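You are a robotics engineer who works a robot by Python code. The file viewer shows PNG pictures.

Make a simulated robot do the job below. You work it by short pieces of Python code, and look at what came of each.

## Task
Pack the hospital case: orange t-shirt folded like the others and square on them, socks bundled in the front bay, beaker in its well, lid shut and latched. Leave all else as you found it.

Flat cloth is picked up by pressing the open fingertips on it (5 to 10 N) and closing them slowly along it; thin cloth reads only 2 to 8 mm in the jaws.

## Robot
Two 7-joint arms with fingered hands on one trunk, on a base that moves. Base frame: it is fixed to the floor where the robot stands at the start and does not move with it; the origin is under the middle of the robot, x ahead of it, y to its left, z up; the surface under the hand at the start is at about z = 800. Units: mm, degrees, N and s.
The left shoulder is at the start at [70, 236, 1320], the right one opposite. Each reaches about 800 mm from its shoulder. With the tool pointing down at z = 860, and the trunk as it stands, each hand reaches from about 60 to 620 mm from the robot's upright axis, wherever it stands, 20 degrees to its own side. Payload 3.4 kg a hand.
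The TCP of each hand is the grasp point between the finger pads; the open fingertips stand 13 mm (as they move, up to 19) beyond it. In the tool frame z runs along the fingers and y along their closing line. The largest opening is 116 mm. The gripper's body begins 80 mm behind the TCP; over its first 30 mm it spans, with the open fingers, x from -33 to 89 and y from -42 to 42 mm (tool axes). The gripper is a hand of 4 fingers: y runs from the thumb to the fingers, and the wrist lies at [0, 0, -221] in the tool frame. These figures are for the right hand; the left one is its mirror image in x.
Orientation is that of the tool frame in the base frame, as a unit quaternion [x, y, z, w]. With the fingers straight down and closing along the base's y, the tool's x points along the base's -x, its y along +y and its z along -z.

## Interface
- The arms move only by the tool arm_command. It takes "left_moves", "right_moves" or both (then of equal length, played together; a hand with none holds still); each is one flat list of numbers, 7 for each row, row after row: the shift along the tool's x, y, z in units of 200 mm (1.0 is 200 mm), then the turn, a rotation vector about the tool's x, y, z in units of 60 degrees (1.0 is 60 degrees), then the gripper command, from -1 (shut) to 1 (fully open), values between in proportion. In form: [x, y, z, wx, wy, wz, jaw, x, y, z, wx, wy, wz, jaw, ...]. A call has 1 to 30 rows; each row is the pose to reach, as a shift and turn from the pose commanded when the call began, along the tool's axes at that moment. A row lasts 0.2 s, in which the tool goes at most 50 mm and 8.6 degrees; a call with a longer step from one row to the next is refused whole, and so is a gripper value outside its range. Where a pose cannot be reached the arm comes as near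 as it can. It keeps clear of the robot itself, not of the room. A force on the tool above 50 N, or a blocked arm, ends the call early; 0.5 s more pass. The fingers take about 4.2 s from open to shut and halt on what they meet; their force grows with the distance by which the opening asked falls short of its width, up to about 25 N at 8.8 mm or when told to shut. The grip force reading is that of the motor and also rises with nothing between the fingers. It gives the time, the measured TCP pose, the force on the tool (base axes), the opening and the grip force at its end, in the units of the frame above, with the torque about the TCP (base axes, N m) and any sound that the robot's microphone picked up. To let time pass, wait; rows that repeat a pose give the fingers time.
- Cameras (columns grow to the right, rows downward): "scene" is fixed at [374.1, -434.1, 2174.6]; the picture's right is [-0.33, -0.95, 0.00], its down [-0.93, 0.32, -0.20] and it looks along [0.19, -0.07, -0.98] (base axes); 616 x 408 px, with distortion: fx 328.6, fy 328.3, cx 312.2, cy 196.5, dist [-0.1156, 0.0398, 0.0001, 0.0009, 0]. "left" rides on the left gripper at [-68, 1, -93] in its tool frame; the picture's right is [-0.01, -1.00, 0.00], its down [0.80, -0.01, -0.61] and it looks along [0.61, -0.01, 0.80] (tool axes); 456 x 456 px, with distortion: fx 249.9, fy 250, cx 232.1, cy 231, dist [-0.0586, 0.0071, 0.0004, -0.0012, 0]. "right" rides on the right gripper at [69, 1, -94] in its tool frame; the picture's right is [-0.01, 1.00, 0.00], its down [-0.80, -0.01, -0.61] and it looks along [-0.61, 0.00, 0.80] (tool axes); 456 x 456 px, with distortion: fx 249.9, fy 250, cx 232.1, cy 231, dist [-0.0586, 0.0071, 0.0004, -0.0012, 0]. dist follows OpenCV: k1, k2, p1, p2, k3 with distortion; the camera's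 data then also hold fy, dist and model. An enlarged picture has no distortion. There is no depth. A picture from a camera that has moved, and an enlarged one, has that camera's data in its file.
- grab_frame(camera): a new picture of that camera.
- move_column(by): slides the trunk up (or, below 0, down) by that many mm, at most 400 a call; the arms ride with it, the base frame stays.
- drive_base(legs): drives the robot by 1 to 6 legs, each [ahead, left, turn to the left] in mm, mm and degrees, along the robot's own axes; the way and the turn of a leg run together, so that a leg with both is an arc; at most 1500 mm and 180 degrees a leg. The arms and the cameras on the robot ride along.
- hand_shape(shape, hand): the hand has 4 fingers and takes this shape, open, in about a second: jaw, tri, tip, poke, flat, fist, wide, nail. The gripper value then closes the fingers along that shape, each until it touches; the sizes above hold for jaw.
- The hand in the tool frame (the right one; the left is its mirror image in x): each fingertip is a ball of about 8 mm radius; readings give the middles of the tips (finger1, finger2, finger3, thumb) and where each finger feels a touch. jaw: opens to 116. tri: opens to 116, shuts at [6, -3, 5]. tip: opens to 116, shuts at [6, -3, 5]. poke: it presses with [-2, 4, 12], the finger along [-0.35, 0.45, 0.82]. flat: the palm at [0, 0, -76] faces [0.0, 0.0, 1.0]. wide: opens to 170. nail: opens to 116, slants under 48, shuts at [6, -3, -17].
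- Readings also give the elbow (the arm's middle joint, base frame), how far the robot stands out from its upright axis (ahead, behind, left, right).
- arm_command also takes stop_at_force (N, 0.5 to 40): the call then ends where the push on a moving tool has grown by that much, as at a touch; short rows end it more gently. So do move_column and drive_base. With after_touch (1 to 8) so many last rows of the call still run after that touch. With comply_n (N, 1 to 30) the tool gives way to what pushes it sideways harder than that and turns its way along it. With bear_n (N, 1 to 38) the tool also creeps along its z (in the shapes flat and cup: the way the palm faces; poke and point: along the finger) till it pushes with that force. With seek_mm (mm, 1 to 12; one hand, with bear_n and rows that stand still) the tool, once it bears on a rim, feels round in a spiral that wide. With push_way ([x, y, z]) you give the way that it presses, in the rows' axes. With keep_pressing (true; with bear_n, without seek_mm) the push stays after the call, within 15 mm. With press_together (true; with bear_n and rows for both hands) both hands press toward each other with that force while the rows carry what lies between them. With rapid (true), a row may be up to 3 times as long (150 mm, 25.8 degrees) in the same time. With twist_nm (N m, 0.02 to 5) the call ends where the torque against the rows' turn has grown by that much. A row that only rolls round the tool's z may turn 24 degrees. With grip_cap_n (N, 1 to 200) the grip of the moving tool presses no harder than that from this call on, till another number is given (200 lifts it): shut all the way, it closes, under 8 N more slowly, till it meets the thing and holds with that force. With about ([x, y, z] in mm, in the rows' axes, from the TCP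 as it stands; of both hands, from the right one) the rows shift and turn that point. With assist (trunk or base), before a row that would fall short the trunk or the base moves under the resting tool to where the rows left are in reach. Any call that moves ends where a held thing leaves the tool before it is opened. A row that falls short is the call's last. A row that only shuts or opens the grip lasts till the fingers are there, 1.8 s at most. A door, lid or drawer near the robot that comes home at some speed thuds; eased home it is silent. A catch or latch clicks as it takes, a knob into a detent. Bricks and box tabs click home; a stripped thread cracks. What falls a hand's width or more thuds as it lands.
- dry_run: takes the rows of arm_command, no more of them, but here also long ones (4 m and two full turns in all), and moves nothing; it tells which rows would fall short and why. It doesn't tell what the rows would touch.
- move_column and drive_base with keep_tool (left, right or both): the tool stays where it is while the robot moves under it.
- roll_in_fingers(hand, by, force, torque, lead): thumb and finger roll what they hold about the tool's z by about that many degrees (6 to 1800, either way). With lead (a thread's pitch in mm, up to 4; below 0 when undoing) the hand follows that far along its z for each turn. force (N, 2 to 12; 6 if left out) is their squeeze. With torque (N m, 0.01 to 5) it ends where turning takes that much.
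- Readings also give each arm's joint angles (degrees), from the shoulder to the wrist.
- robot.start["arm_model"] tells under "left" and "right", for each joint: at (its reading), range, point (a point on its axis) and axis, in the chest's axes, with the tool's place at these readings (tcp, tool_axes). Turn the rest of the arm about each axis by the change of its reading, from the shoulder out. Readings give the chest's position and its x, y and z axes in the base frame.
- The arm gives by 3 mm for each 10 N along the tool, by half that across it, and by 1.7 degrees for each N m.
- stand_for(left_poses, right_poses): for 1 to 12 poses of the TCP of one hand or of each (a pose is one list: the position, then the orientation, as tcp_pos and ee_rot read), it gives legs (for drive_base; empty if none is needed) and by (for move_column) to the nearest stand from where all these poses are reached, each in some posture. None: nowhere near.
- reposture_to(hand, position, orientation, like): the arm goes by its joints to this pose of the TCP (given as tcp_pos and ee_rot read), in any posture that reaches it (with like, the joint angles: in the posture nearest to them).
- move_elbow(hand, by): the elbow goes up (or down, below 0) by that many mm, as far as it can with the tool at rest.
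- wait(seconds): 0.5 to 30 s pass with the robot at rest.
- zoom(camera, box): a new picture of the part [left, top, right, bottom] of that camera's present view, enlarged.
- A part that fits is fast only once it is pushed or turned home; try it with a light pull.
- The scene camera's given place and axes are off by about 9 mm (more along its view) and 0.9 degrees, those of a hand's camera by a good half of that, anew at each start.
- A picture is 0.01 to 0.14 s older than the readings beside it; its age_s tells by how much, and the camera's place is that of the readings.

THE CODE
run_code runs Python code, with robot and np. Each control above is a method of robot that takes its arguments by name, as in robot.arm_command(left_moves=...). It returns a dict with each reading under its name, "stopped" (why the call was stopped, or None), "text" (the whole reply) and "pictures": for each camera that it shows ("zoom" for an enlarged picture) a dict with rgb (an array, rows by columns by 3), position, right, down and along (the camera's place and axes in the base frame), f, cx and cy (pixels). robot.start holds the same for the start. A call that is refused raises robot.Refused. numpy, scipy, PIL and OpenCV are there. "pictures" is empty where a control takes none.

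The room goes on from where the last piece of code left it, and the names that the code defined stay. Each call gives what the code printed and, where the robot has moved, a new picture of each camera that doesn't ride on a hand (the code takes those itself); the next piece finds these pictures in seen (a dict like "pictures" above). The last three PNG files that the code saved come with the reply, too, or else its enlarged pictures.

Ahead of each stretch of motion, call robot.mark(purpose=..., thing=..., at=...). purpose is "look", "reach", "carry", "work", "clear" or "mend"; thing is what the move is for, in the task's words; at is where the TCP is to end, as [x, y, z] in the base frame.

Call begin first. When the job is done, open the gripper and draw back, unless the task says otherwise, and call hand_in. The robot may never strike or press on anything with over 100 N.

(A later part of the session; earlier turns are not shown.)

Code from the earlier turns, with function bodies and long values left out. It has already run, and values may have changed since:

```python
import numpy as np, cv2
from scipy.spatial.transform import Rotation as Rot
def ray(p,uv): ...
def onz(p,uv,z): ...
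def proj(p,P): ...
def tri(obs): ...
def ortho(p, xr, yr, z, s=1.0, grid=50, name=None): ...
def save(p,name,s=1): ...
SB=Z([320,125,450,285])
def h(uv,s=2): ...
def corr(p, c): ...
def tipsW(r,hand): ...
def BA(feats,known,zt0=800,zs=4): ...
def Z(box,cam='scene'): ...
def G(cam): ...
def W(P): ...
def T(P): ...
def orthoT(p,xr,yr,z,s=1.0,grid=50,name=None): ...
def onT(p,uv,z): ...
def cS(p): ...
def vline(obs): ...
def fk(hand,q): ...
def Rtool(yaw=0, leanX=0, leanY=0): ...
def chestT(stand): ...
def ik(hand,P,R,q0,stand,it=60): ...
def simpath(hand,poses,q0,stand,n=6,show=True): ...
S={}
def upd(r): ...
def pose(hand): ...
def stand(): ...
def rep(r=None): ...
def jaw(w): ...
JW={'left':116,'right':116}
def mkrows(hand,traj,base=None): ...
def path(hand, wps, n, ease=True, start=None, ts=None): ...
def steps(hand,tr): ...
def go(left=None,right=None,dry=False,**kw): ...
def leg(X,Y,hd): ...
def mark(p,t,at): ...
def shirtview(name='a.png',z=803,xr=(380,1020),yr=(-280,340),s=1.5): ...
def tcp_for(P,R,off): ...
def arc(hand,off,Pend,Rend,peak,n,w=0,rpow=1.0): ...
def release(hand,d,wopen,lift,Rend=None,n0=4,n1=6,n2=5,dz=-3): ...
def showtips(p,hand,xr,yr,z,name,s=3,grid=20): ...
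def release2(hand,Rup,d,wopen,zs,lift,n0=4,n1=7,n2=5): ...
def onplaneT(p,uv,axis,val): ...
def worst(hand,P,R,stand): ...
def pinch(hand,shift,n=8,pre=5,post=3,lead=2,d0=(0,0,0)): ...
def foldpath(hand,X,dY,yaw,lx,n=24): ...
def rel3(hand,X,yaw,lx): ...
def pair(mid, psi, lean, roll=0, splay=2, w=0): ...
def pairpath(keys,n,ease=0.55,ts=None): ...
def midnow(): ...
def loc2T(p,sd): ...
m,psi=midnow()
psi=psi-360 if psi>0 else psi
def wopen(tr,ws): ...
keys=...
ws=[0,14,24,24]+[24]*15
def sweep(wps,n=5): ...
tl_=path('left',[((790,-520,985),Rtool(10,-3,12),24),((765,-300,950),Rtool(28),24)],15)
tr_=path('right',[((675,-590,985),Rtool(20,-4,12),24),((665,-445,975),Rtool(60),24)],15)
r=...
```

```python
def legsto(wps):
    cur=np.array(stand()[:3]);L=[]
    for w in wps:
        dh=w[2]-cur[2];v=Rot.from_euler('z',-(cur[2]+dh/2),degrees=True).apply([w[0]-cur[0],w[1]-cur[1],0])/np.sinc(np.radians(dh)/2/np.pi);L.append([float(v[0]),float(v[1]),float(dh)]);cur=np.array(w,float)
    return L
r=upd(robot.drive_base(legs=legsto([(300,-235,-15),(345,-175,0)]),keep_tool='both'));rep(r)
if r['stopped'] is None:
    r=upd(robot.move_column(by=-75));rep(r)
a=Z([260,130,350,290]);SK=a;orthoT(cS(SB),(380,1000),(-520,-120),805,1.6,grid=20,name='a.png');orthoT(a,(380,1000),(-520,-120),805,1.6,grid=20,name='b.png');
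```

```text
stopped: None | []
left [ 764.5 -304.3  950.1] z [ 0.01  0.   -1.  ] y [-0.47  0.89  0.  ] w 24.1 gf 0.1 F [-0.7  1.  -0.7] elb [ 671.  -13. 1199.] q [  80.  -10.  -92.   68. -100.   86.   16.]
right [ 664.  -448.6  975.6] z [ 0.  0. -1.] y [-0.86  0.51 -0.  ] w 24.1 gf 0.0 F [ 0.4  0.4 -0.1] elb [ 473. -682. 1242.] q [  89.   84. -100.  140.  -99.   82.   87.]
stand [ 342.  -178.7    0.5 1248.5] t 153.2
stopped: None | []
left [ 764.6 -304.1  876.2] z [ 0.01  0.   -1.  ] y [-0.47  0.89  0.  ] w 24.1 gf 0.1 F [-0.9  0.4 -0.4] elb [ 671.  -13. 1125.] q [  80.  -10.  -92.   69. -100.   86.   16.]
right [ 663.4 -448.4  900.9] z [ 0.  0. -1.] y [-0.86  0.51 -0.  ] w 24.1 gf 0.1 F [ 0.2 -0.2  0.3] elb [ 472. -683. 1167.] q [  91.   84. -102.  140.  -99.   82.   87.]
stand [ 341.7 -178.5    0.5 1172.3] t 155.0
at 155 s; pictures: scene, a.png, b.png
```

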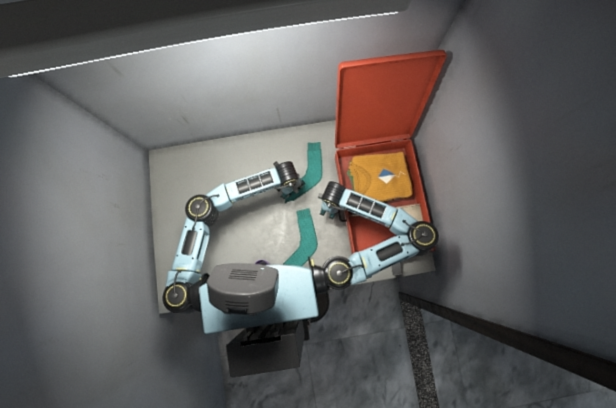

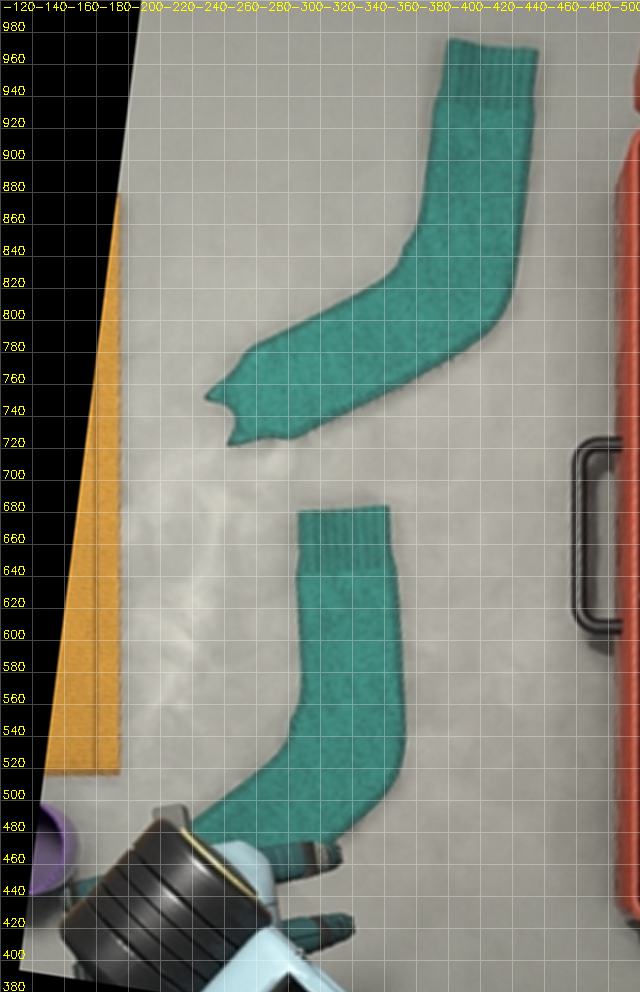

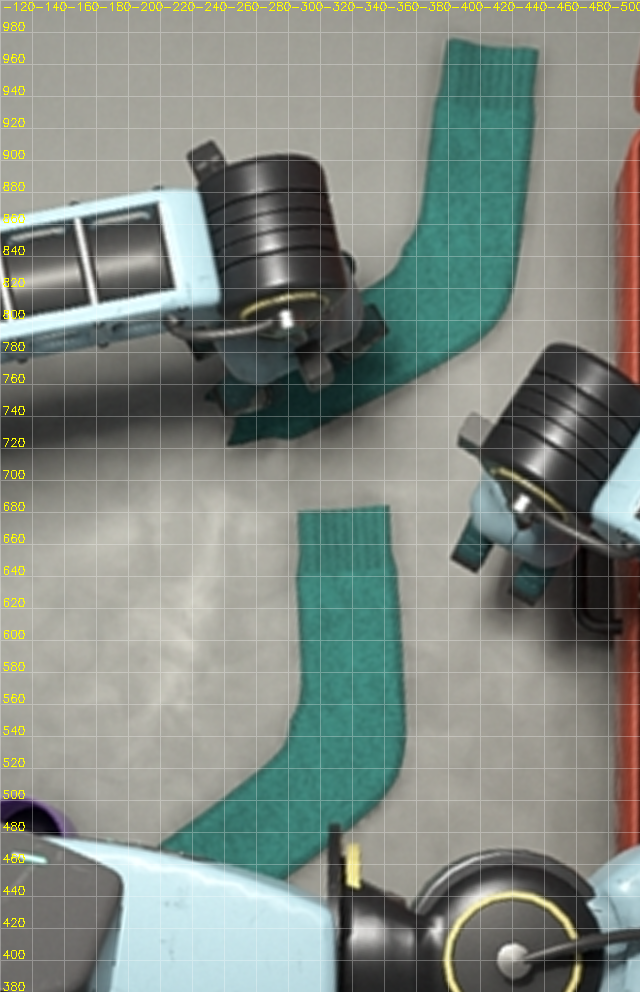

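```python
tr_=path('right',[((770,-452,915),Rtool(140),24),((890,-432,880),Rtool(170),24),((944,-425,826),Rtool(173.5),24)],20)
tl_=path('left',[((762,-304,860),Rtool(25),30),((761,-304,826),Rtool(24),30)],20)
r=go(tl_,tr_,dry=True)
if 'every row' in r['text']:
    mark('reach','far sock',(944,-425,816))
    go(tl_,tr_)
    L4=G('left');R4=G('right')
    showtips(L4,'left',(680,860),(-400,-200),806,'l.png');showtips(R4,'right',(850,1030),(-520,-320),806,'r.png')
```

```text
[('left', (np.float64(3.9), np.float64(0.5))), ('right', (np.float64(34.3), np.float64(9.5)))]
every row is in reach
Traceback (most recent call last):
  File "code52", line 7, in <module>
    go(tl_,tr_)
    ~~^^^^^^^^^
  File "code11", line 52, in go
    r=upd(robot.arm_command(**a,**kw))
          ~~~~~~~~~~~~~~~~~^^^^^^^^^^
Refused: row 9 steps farther than a row can; nothing moved
at 155 s; pictures: scene
```

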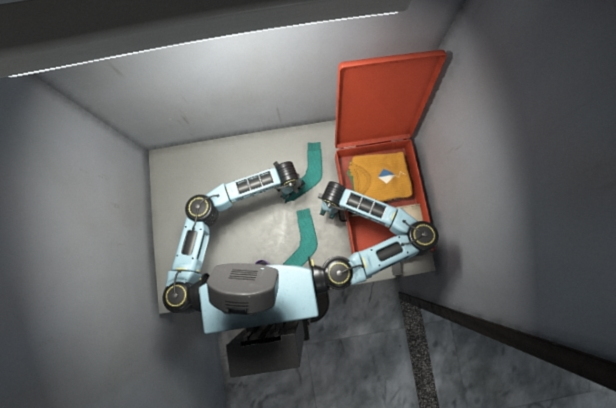

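```python
tr_=path('right',[((770,-452,915),Rtool(140),24),((890,-432,880),Rtool(170),24),((944,-425,826),Rtool(173.5),24)],23)
tl_=path('left',[((762,-304,860),Rtool(25),30),((761,-304,826),Rtool(24),30)],23)
print(steps('right',tr_))
go(tl_,tr_)
L4=G('left');R4=G('right')
showtips(L4,'left',(680,860),(-400,-200),806,'l.png');showtips(R4,'right',(850,1030),(-520,-320),806,'r.png')
```

```text
(np.float64(29.8), np.float64(8.3))
stopped: None | ["left joints allow a turn about the tool's z of: [180.0, -160.0]", "right joints allow a turn about the tool's z of: [230.0, -110.0]"]
left [ 760.4 -301.8  824.9] z [ 0.  0. -1.] y [-0.41  0.91 -0.  ] w 28.6 gf 0.0 F [-0.1 -0.6 -0.6] elb [ 665.  -15. 1103.] q [  75.  -10.  -96.   66. -102.   81.   12.]
right [ 945.2 -422.6  826. ] z [-0. -0. -1.] y [-0.11 -0.99  0.  ] w 24.1 gf 0.0 F [ 0.2 -0.2  0. ] elb [ 664. -520. 1126.] q [ 80.  29. -96.  53. -90.  76. -58.]
stand [ 343.1 -177.9    0.5 1173.3] t 161.1
at 161 s; pictures: scene, l.png, r.png
```

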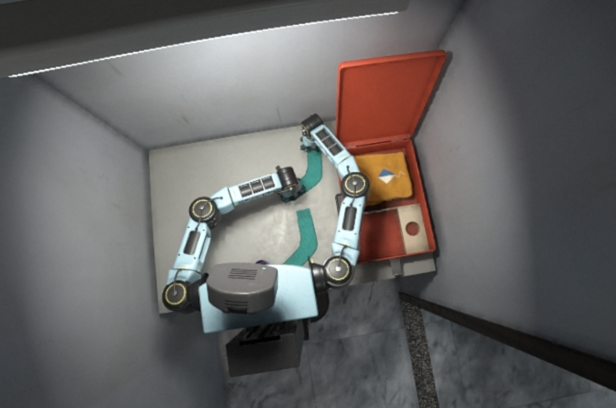

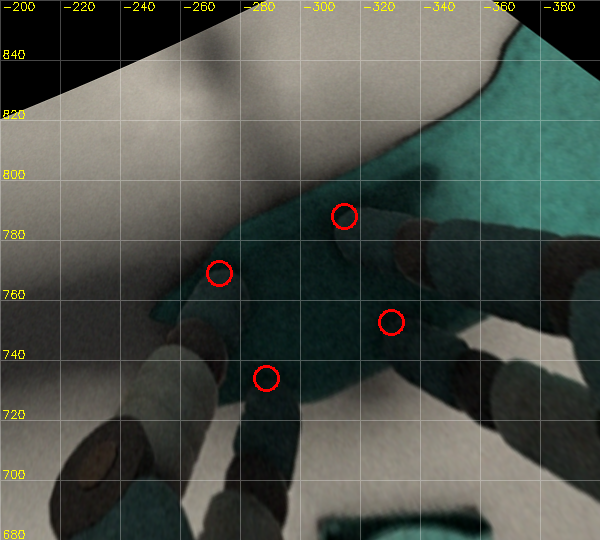

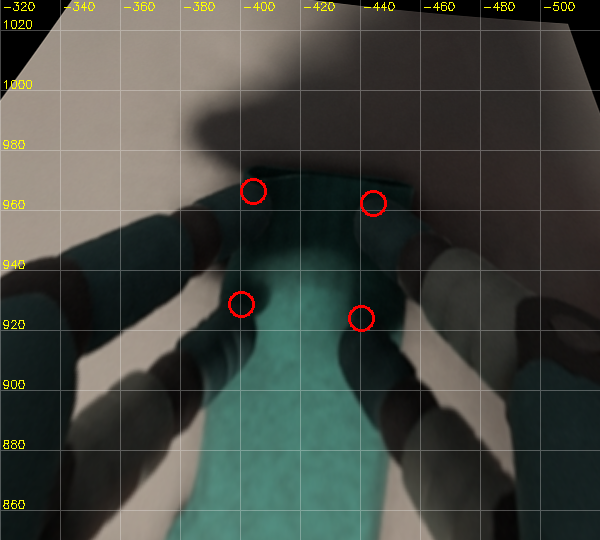

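```python
r=go(left=pinch('left',(5,-11,0),n=9,lead=1,pre=6),right=pinch('right',(0,0,0),n=9,lead=1,pre=6,d0=(-2,-4,0)),bear_n=9)
print(S['left_fingertips'],S['right_fingertips'])
L4=G('left');R4=G('right');save(L4,'l.png',2);save(R4,'r.png',2)
a=Z([260,130,350,290]);orthoT(a,(640,1000),(-520,-200),805,2.4,grid=20,name='a.png');
```

```text
stopped: None | ["left joints allow a turn about the tool's z of: [180.0, -170.0]", "right joints allow a turn about the tool's z of: [230.0, -110.0]"]
left [ 765.  -311.6  812.2] z [ 0. -0. -1.] y [-0.41  0.91 -0.  ] w 14.0 gf 24.6 F [-1.3  2.   8.5] elb [ 658.  -31. 1097.] q [  74.  -14.  -97.   60. -102.   79.    9.]
right [ 943.4 -425.6  812.2] z [ 0.  0. -1.] y [-0.11 -0.99 -0.  ] w 13.7 gf 25.3 F [-0.5  0.   8.6] elb [ 664. -517. 1118.] q [ 78.  28. -97.  51. -90.  74. -60.]
stand [ 340.2 -176.7    0.5 1173.4] t 165.1
[[-18.2, 6.2, 0.9], [18.7, 8.0, 0.8], [18.6, -7.1, 0.8], [-19.2, -9.7, 2.2]] [[18.5, 6.9, 1.0], [-19.4, 7.8, 0.6], [-19.0, -7.4, 2.6], [19.7, -9.2, 1.7]]
at 167 s; pictures: scene, l.png, r.png, a.png
```

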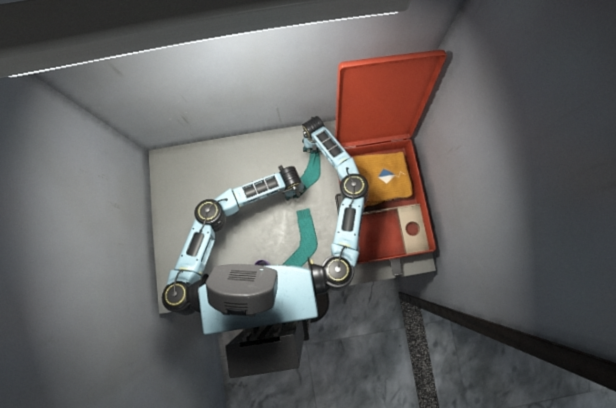

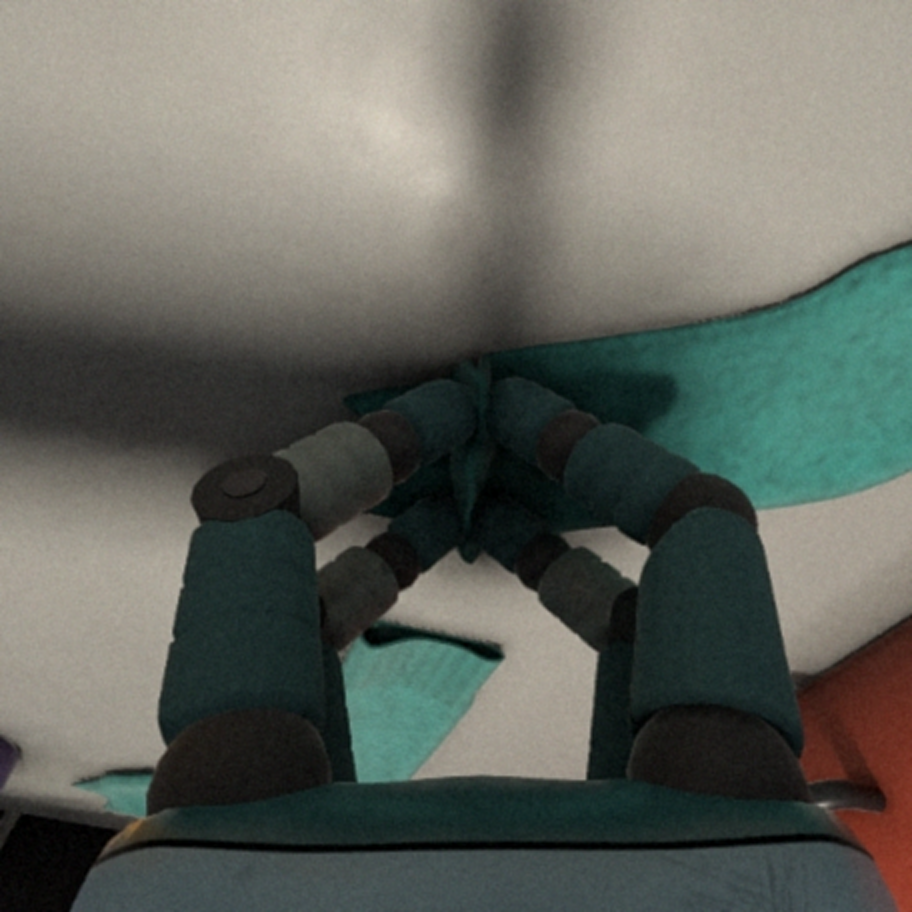

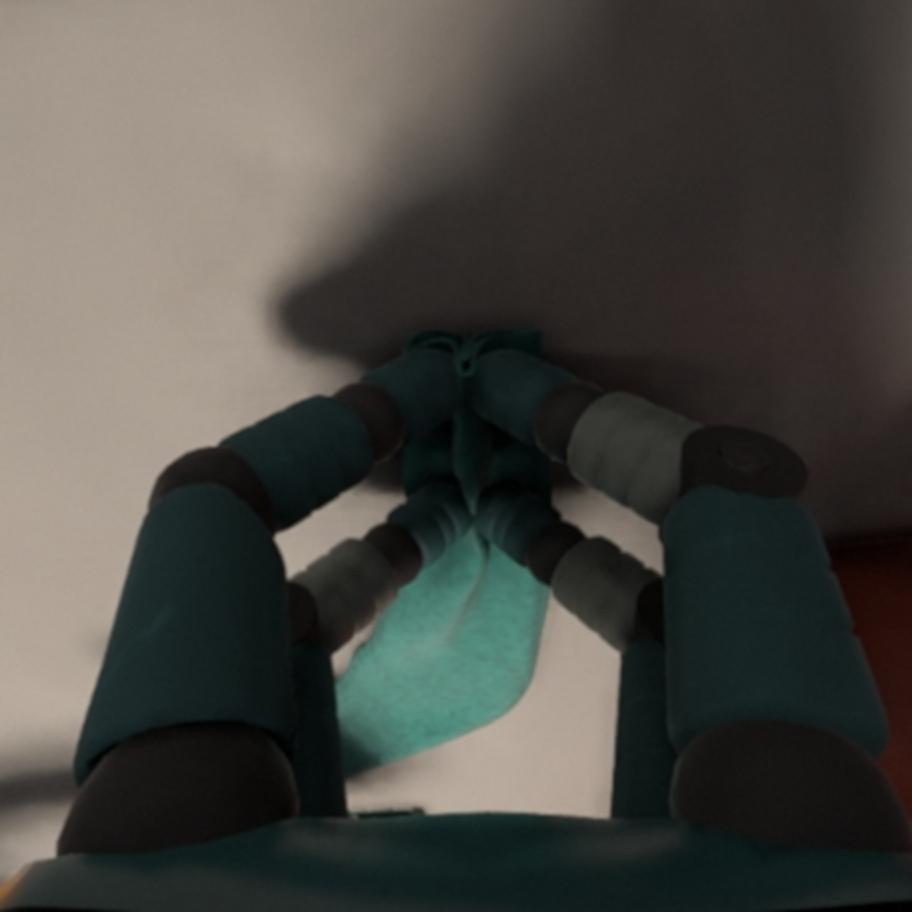

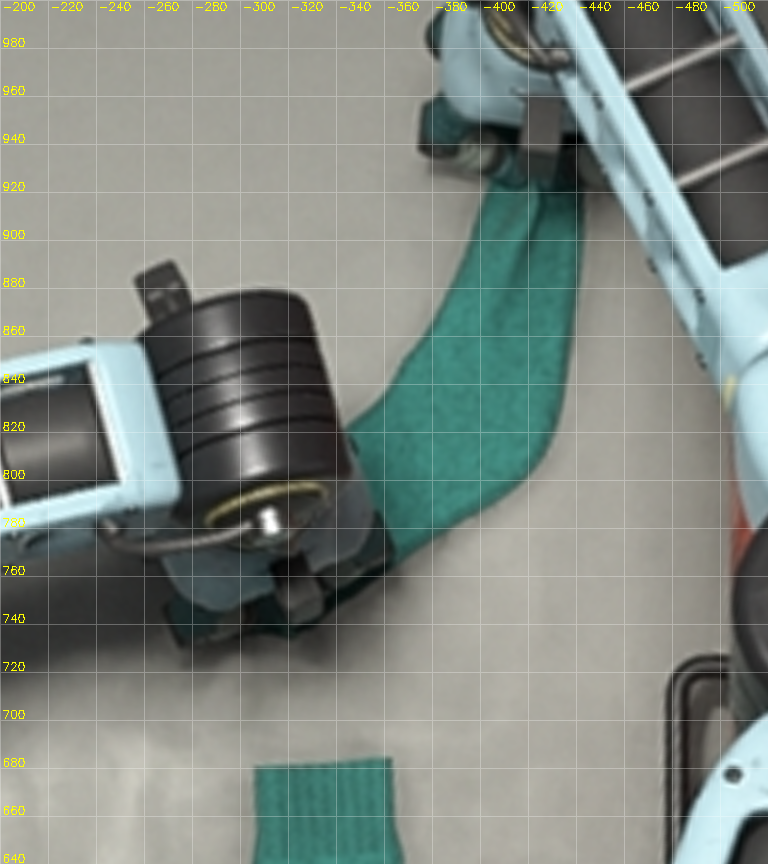

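```python
mark('carry','far sock',(654,-337,822))
r=upd(robot.move_column(by=68));print(r['stopped'])
if r['stopped'] is None:
    r=upd(robot.drive_base(legs=legsto([(150,-240,10.5)])));rep(r)
L4=G('left');R4=G('right');save(L4,'l.png',2);save(R4,'r.png',2)
a=Z([245,150,345,295]);orthoT(a,(380,860),(-480,-100),805,2,grid=20,name='a.png');
```

```text
None
stopped: None | []
left [ 587.9 -300.3  876.8] z [ 0.  0. -1.] y [-0.56  0.83 -0.  ] w 14.0 gf 24.8 F [-0.4 -0.4 -0.3] elb [ 433.  -42. 1163.] q [  73.  -14.  -97.   60. -103.   79.    9.]
right [ 782.6 -381.8  876.5] z [ 0.  0. -1.] y [ 0.06 -1.    0.  ] w 12.9 gf 25.4 F [ 0.2 -0.2 -0.4] elb [ 523. -520. 1185.] q [ 78.  29. -97.  52. -91.  74. -59.]
stand [ 148.2 -241.5   10.5 1242.1] t 171.3
at 172 s; pictures: scene, l.png, r.png, a.png
```

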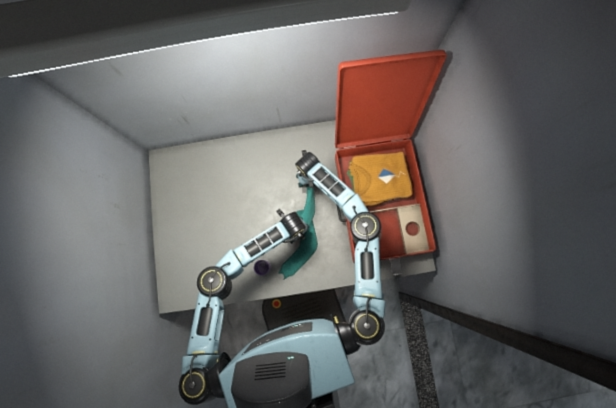

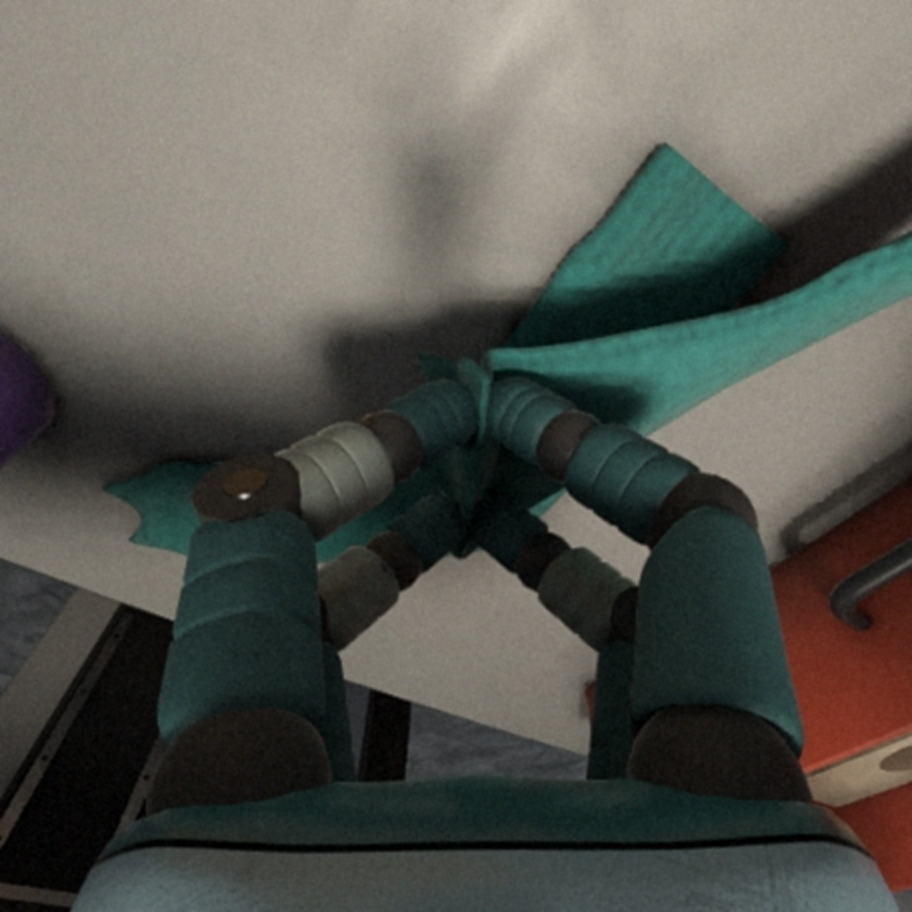

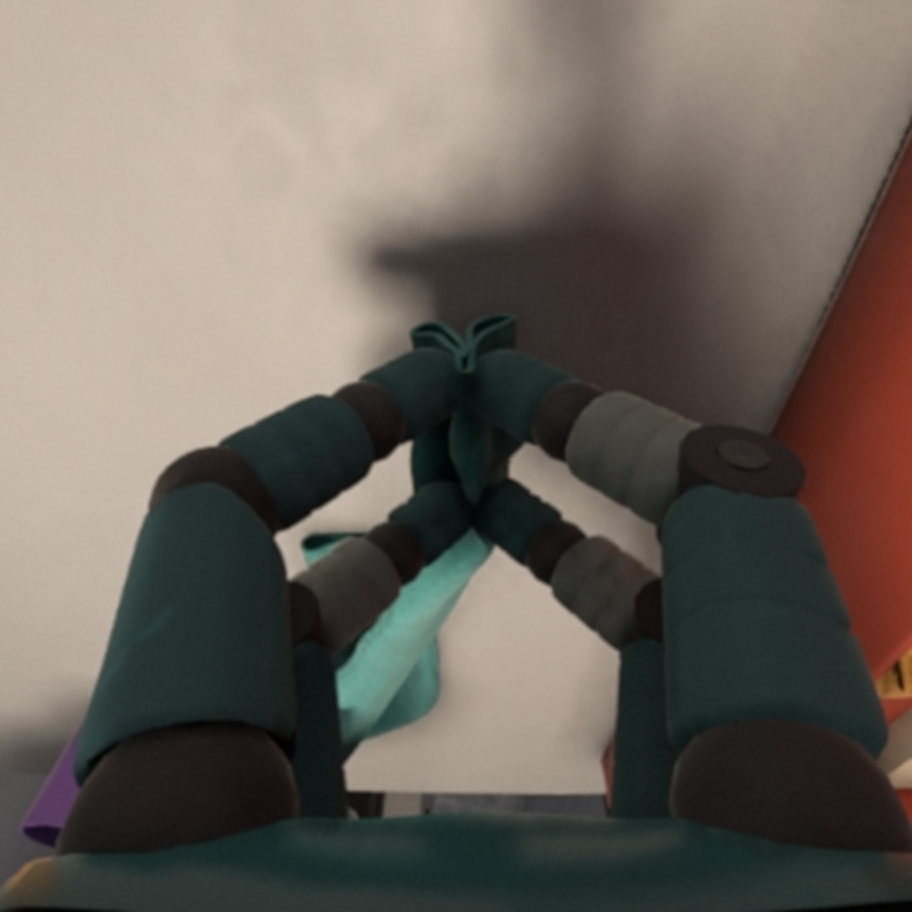

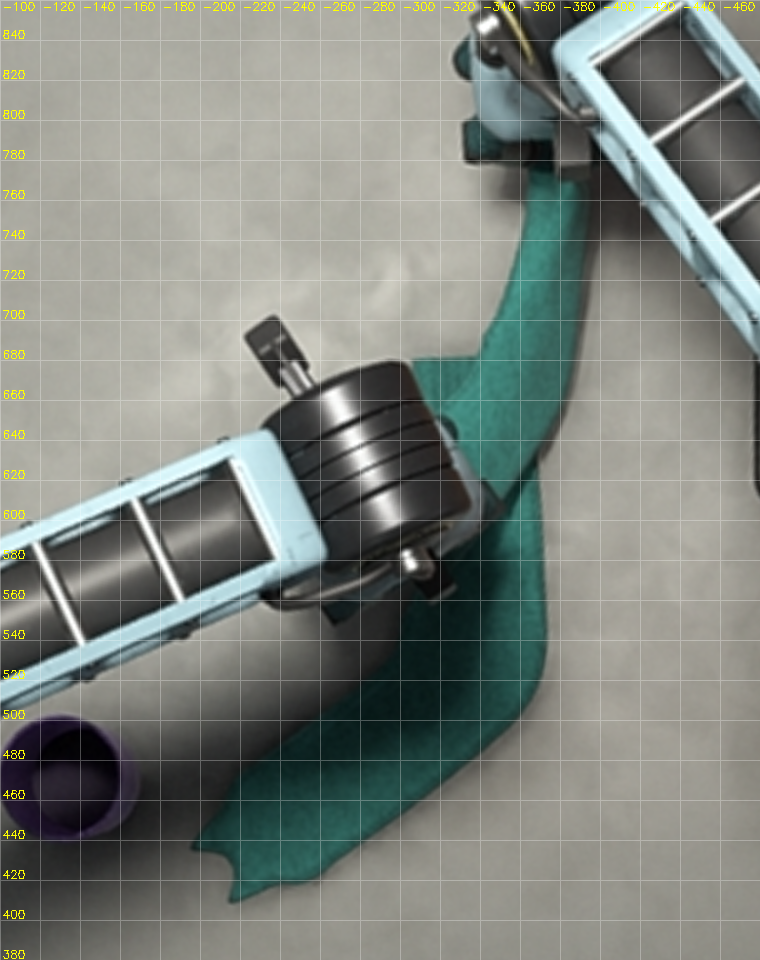

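```python
TL=np.array([457,-256,824.]);TR=np.array([653,-337,824.]);off=np.array([-16,-24,0])
RLs,RRs=Rtool(34),Rtool(183.5)
tl_=path('left',[(TL+off+[10,0,55],RLs,0),(TL+off*0.45+[0,0,22],RLs,0),(TL,RLs,0)],14,ts=[0.55,0.8,1])
tr_=path('right',[(TR+off+[10,0,55],RRs,0),(TR+off*0.45+[0,0,22],RRs,0),(TR,RRs,0)],14,ts=[0.55,0.8,1])
r=go(tl_,tr_,dry=True)
if 'every row' in r['text']:
    go(tl_,tr_)
    L4=G('left');R4=G('right');save(L4,'l.png',2);save(R4,'r.png',2)
    a=Z([245,180,345,295]);orthoT(a,(380,760),(-480,-100),807,2.4,grid=20,name='a.png');
```

```text
[('left', (np.float64(25.7), np.float64(0.1))), ('right', (np.float64(25.5), np.float64(0.0)))]
every row is in reach
stopped: None | ["left joints allow a turn about the tool's z of: [210.0, -170.0]", "right joints allow a turn about the tool's z of: [200.0, -140.0]"]
left [ 457.7 -255.2  824. ] z [-0.  0. -1.] y [-0.56  0.83  0.  ] w 14.0 gf 24.7 F [-0.4 -0.3 -0.9] elb [ 426.   35. 1136.] q [  69.    3. -108.   96. -114.   75.   34.]
right [ 653.3 -336.8  823.8] z [-0. -0. -1.] y [ 0.06 -1.    0.  ] w 12.9 gf 25.5 F [-0.3 -0.1  0.6] elb [ 501. -572. 1169.] q [  73.   40. -102.   88. -104.   68.  -30.]
stand [ 148.9 -240.6   10.5 1242.1] t 174.8
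at 175 s; pictures: scene, l.png, r.png, a.png
```

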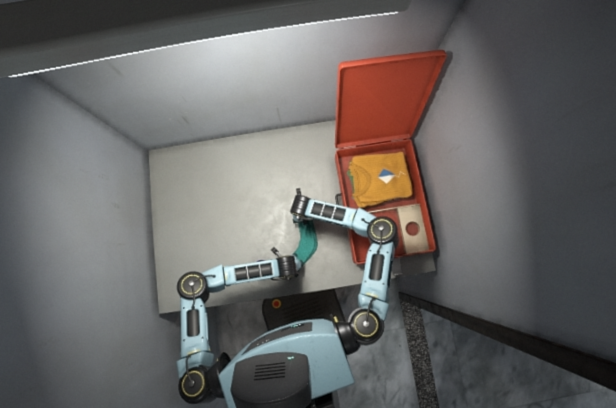

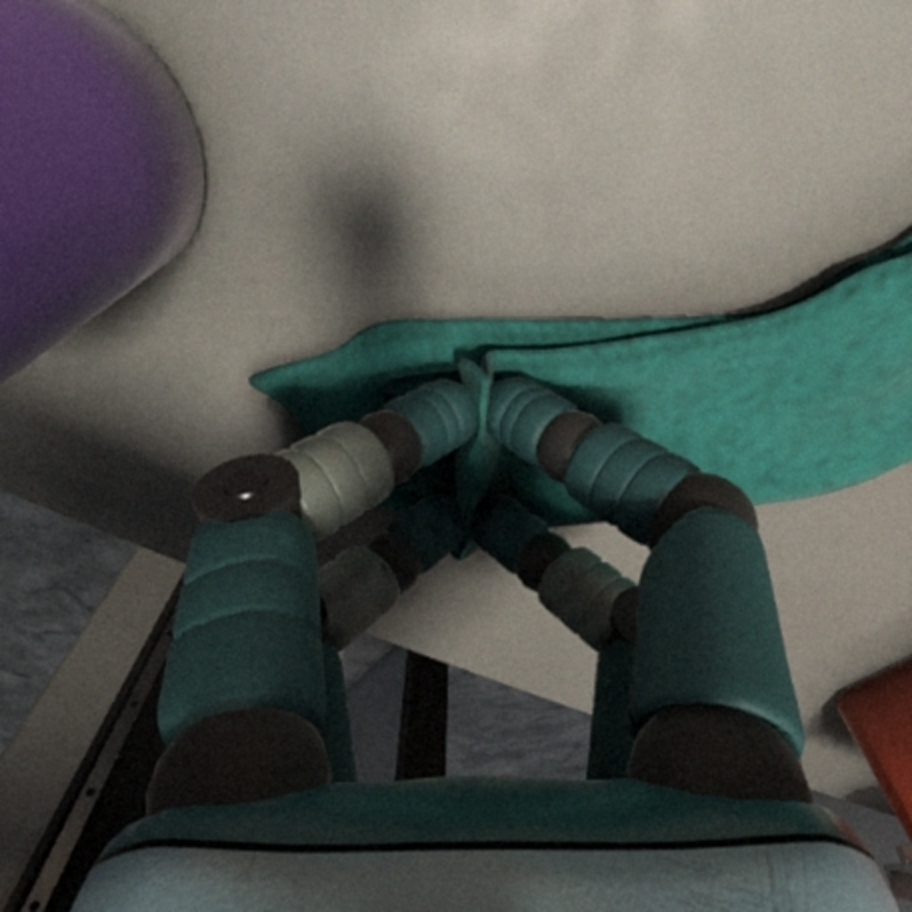

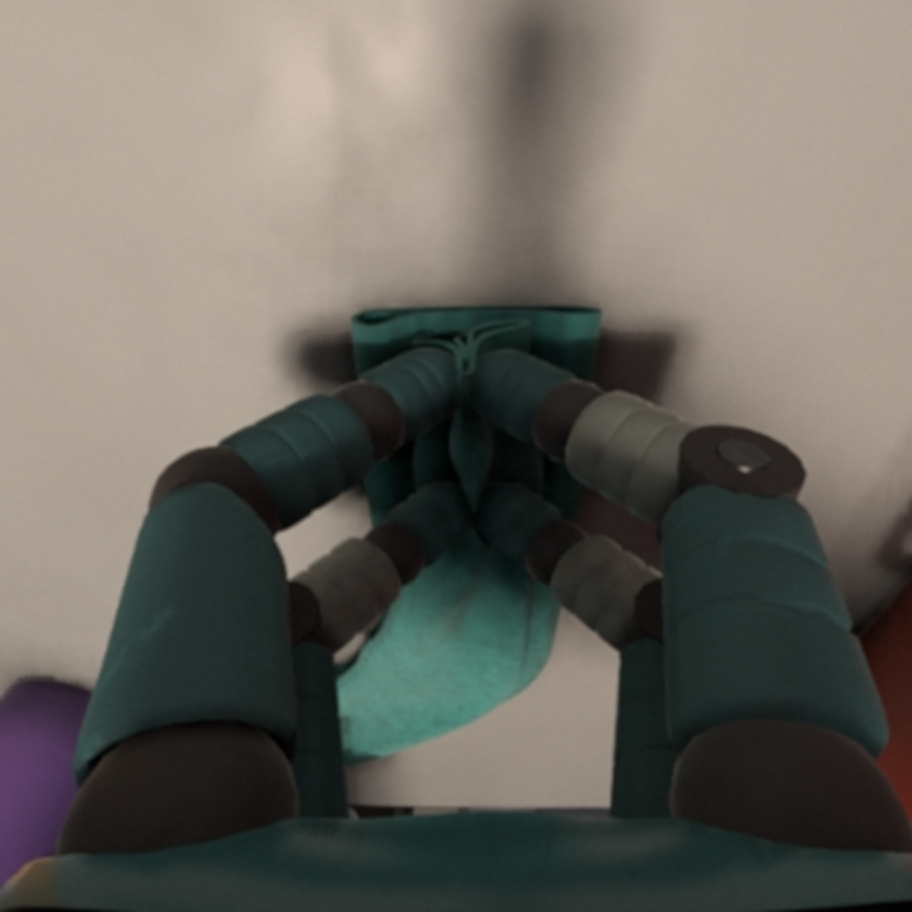

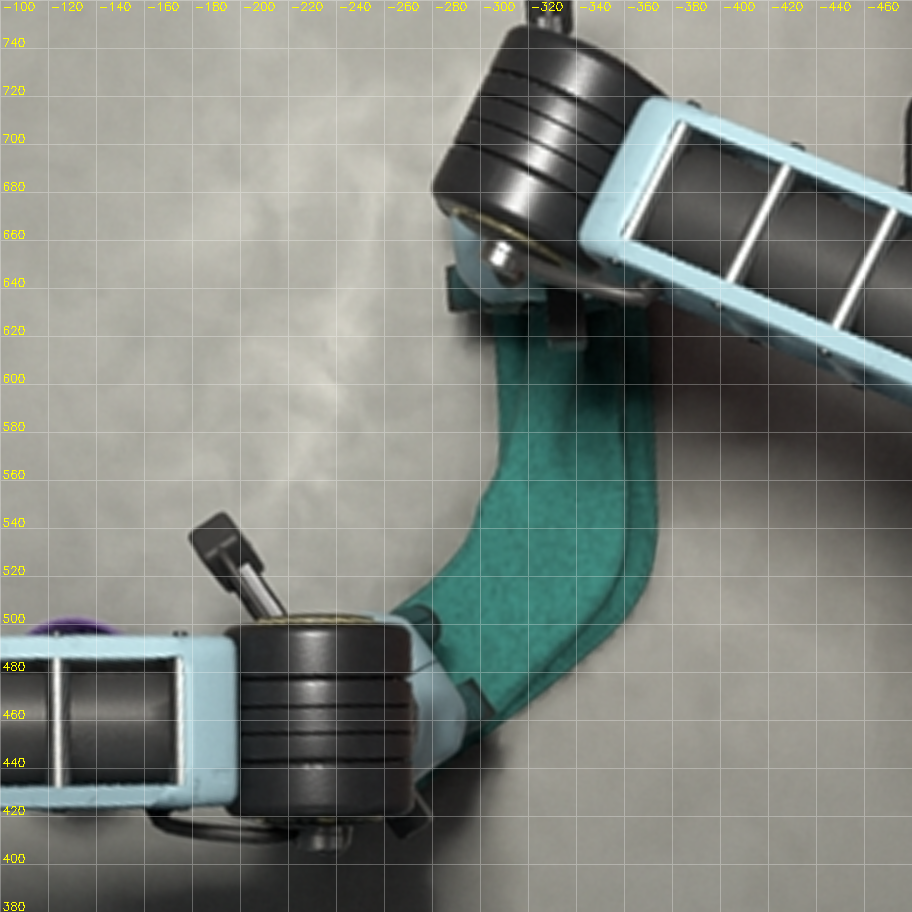

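```python
PL,RL=pose('left');PR,RR=pose('right')
tl_=[(PL+[0,0,-2],RL,12),(PL+[0,0,-3],RL,26),(PL+[0,0,-3],RL,26),(PL+[0,0,-3],RL,26)]
tr_=[(PR+[0,0,-2],RR,12),(PR+[0,0,-3],RR,30),(PR+[0,0,-3],RR,30),(PR+[0,0,-3],RR,30)]
JW['left']=26;JW['right']=30
tl_+=path('left',[(PL+[3,-4,60],RL,26),((485,-200,925),Rtool(45),30),((540,-40,935),Rtool(70),34)],16,start=tl_[-1][:2])
tr_+=path('right',[(PR+[5,0,28],Rtool(175),30),((668,-335,862),Rtool(130),32),((672,-335,850),Rtool(92.5),34)],16,start=tr_[-1][:2])
r=go(tl_,tr_,dry=True)
```

```text
[('left', (np.float64(33.5), np.float64(4.4))), ('right', (np.float64(13.3), np.float64(8.7)))]
every row is in reach
at 175 s; pictures: scene
```

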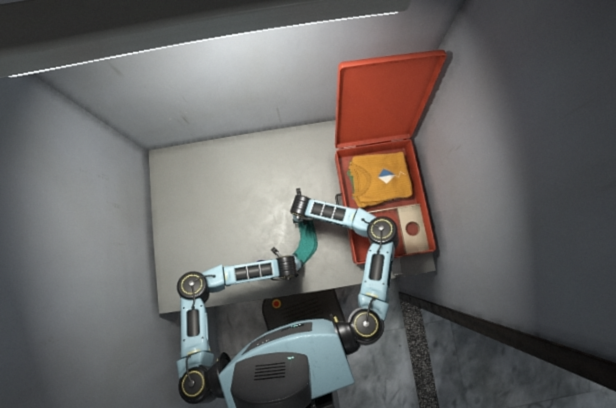

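```python
tl_=tl_[:4]+path('left',[(PL+[3,-4,60],RL,26),((485,-200,925),Rtool(45),30),((540,-40,935),Rtool(70),34)],17,start=tl_[3][:2])
tr_=tr_[:4]+path('right',[(PR+[5,0,28],Rtool(175),30),((668,-335,862),Rtool(130),32),((672,-335,850),Rtool(92.5),34)],17,start=tr_[3][:2])
mark('clear','socks',(672,-335,850))
go(tl_,tr_)
R4=G('right');save(R4,'r.png',2);showtips(R4,'right',(580,760),(-440,-240),807,'b.png')
a=Z([245,180,345,295]);orthoT(a,(380,760),(-480,-100),807,2.4,grid=20,name='a.png');
```

```text
stopped: None | ["left joints allow a turn about the tool's z of: [210.0, -130.0]", "right joints allow a turn about the tool's z of: [110.0, -230.0]"]
left [540.1 -40.6 934.1] z [ 0. -0. -1.] y [-0.94  0.35 -0.  ] w 34.2 gf 0.0 F [-0.3 -0.7  0. ] elb [ 359.  203. 1200.] q [  80.   42.  -94.  111. -101.   83.   39.]
right [ 672.1 -334.2  849.9] z [-0. -0. -1.] y [-1.   -0.04  0.  ] w 33.9 gf 0.1 F [-0.   0.2  0.1] elb [ 502. -571. 1169.] q [  72.   40.  -95.   86. -104.   73.   58.]
stand [ 148.9 -239.6   10.5 1242.1] t 180.7
at 181 s; pictures: scene, r.png, b.png, a.png
```

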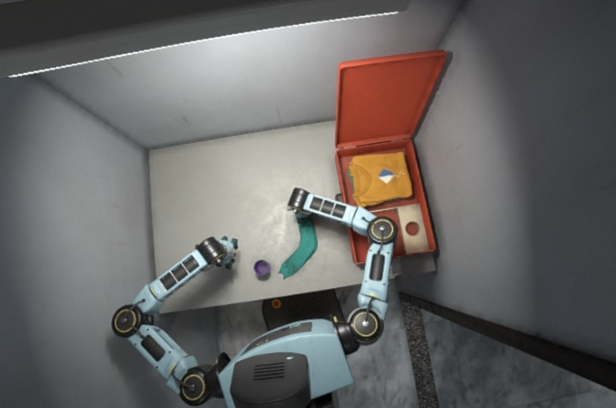

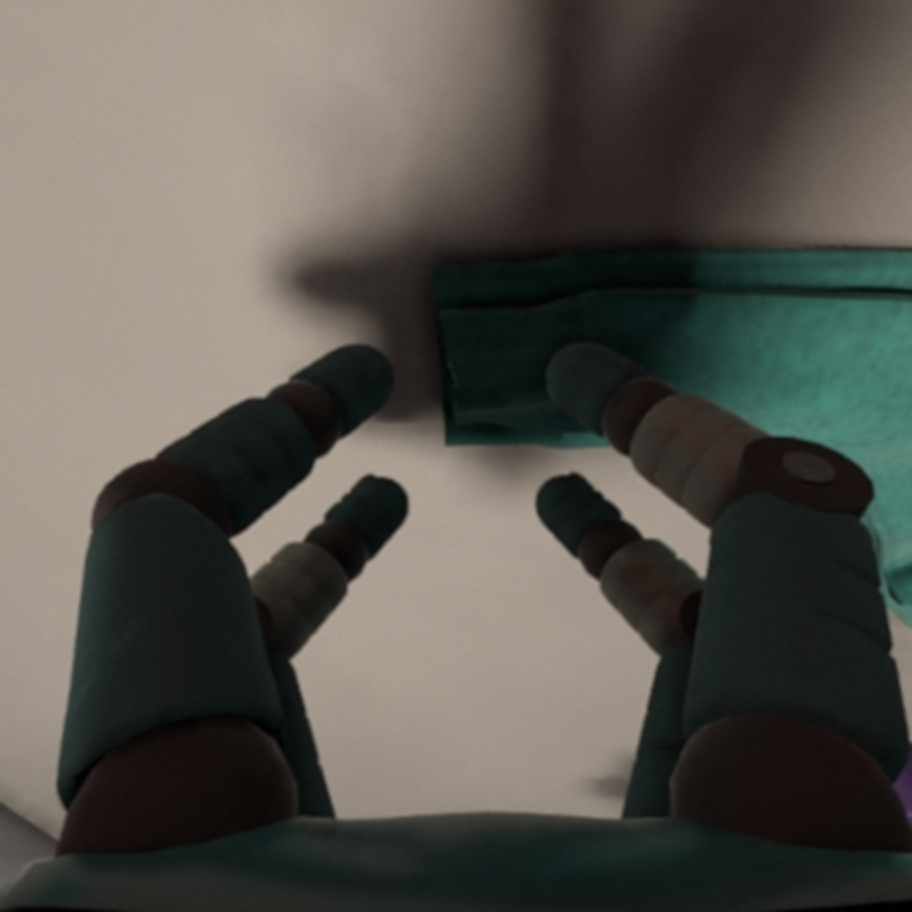

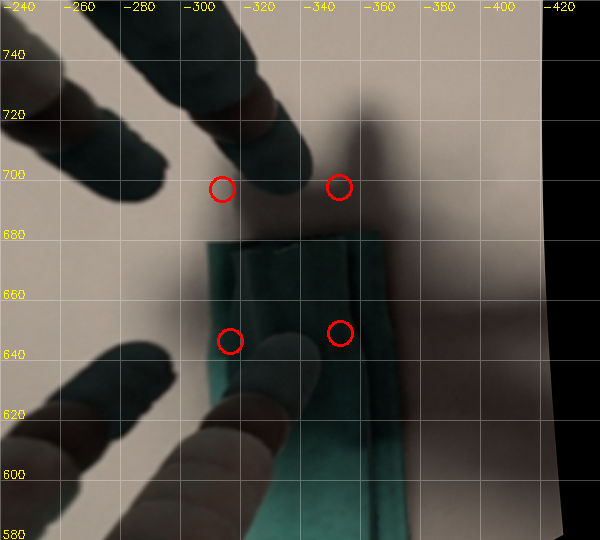

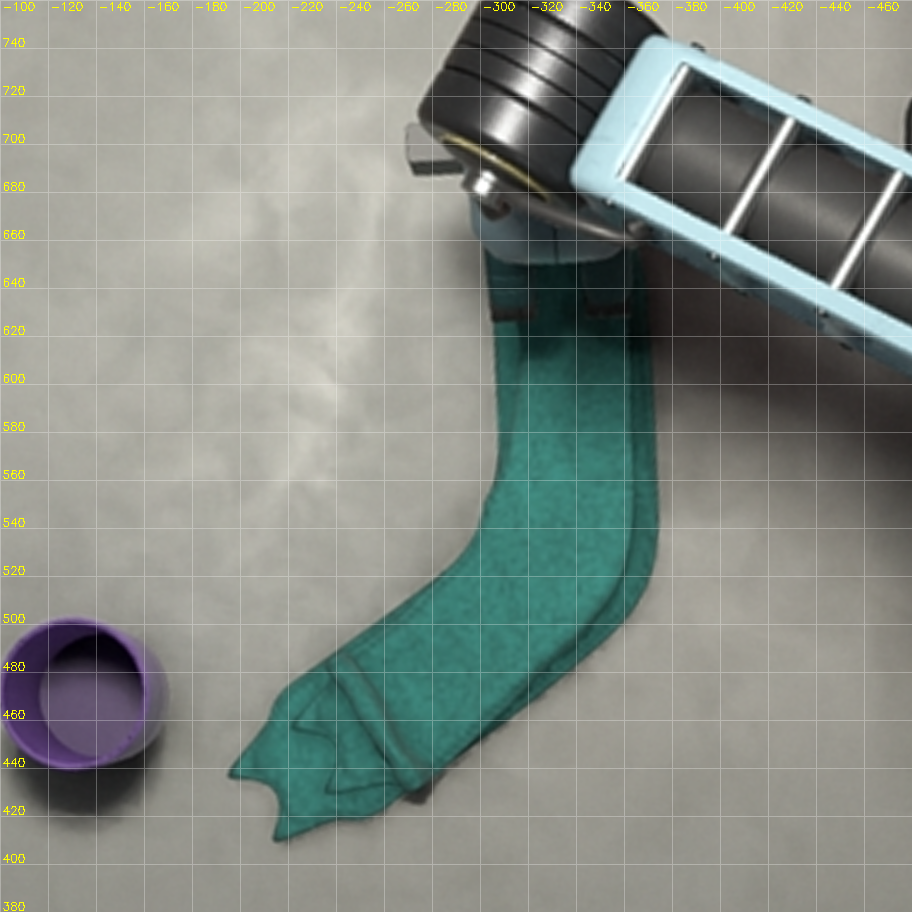

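```python
mark('reach','socks cuffs',(651,-337,816))
go(right=path('right',[((667,-337,827),Rtool(92.5,3),36)],3))
r=go(right=pinch('right',(-17,-0.7,0),n=11,lead=2,pre=7),bear_n=9)
print(S['right_fingertips'])
R4=G('right');save(R4,'r.png',2);L4=G('left');save(L4,'l.png',2)
```

```text
stopped: None | ["right joints allow a turn about the tool's z of: [120.0, -220.0]"]
left [540.3 -40.4 934.5] z [ 0. -0. -1.] y [-0.94  0.35 -0.  ] w 34.2 gf 0.0 F [-0.1 -0.3 -0.1] elb [ 359.  203. 1200.] q [  80.   42.  -94.  111. -101.   83.   39.]
right [ 667.2 -337.6  826.6] z [-0.05  0.   -1.  ] y [-1.   -0.04  0.05] w 35.8 gf 0.1 F [ 0.3 -0.1  0.2] elb [ 501. -564. 1158.] q [  70.   38.  -95.   82. -102.   72.   55.]
stand [ 148.9 -239.6   10.5 1242.1] t 181.8
stopped: None | ["right joints allow a turn about the tool's z of: [120.0, -230.0]"]
left [539.9 -40.3 934.5] z [ 0. -0. -1.] y [-0.94  0.35 -0.  ] w 34.2 gf 0.1 F [-0.3 -0.6 -0.5] elb [ 359.  203. 1200.] q [  80.   42.  -94.  111. -101.   83.   39.]
right [ 650.2 -337.4  812.8] z [-0.04  0.01 -1.  ] y [-1.   -0.05  0.04] w 13.4 gf 24.8 F [ 2.7 -0.1  8.9] elb [ 496. -570. 1152.] q [  68.   39.  -96.   85. -104.   70.   57.]
stand [ 148.1 -239.3   10.5 1242.2] t 186.6
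[[19.1, 5.1, 1.0], [-18.8, 6.2, 2.3], [-18.8, -8.3, 2.4], [18.1, -11.4, 2.2]]
at 187 s; pictures: scene, r.png, l.png
```

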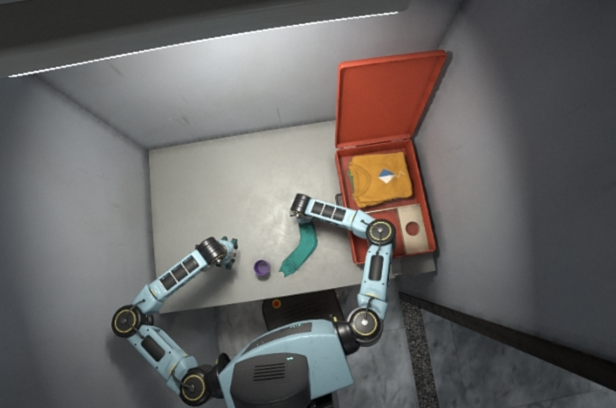

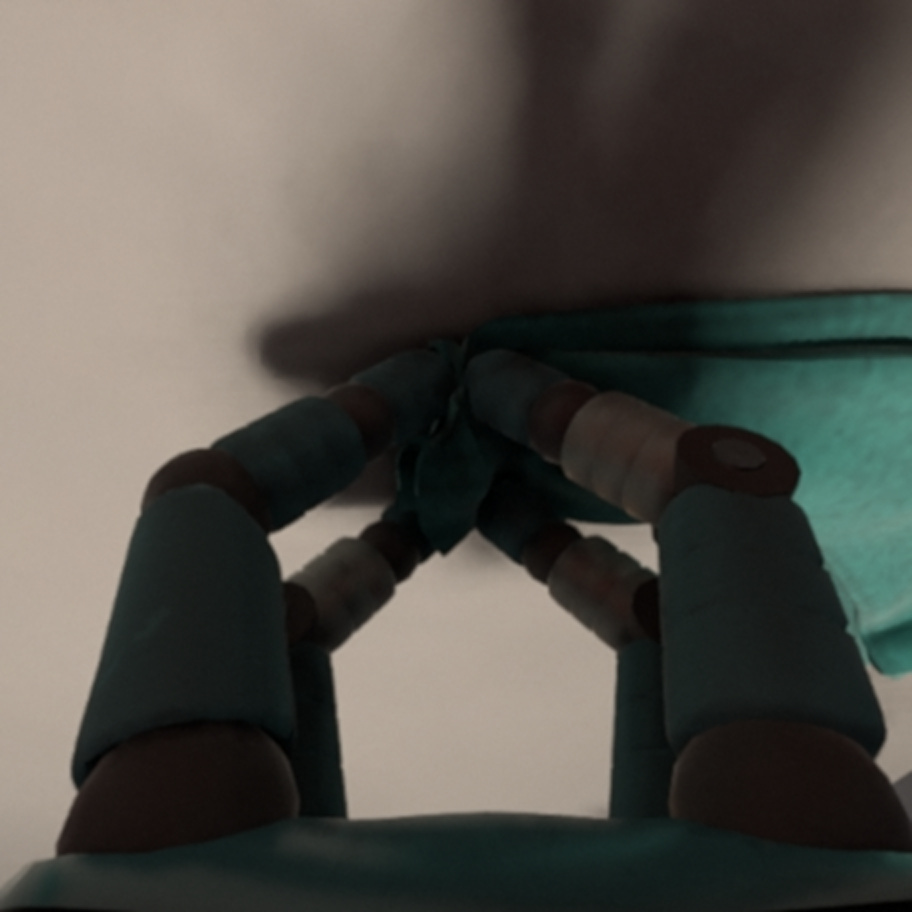

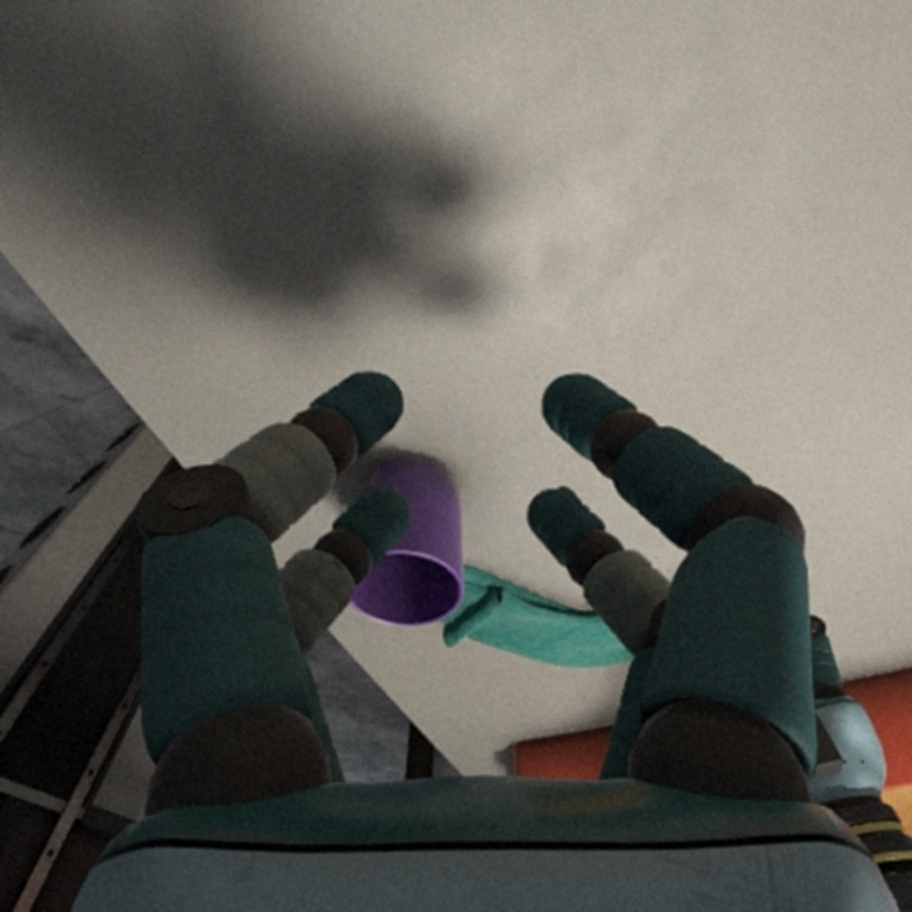

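```python
tr_=arc('right',(0,0,5),(448,-243,830),Rtool(38,-3,4),84,20)
r=go(right=tr_,dry=True)
if 'every row' in r['text']:
    mark('work','socks',tr_[-1][0])
    go(right=tr_)
    R4=G('right');save(R4,'r.png',2);L4=G('left');save(L4,'l.png',2)
    a=Z([245,210,345,295]);orthoT(a,(380,660),(-440,-100),810,2.8,grid=20,name='a.png');
```

```text
[('right', (np.float64(21.6), np.float64(3.8)))]
every row is in reach
stopped: None | ["right joints allow a turn about the tool's z of: [40.0, -350.0]"]
left [540.1 -40.  934.4] z [ 0. -0. -1.] y [-0.94  0.35 -0.  ] w 34.2 gf 0.1 F [ 0.1 -0.3 -0.5] elb [ 359.  203. 1201.] q [  80.   42.  -94.  111. -101.   83.   39.]
right [ 446.6 -242.8  831.8] z [ 0.05 -0.07 -1.  ] y [-0.61  0.78 -0.08] w 12.9 gf 24.3 F [0.7 0.1 0.4] elb [ 492. -522. 1108.] q [  59.   28. -100.  118. -127.   87.  158.]
stand [ 148.2 -239.1   10.5 1242.8] t 192.0
at 192 s; pictures: scene, r.png, l.png, a.png
```

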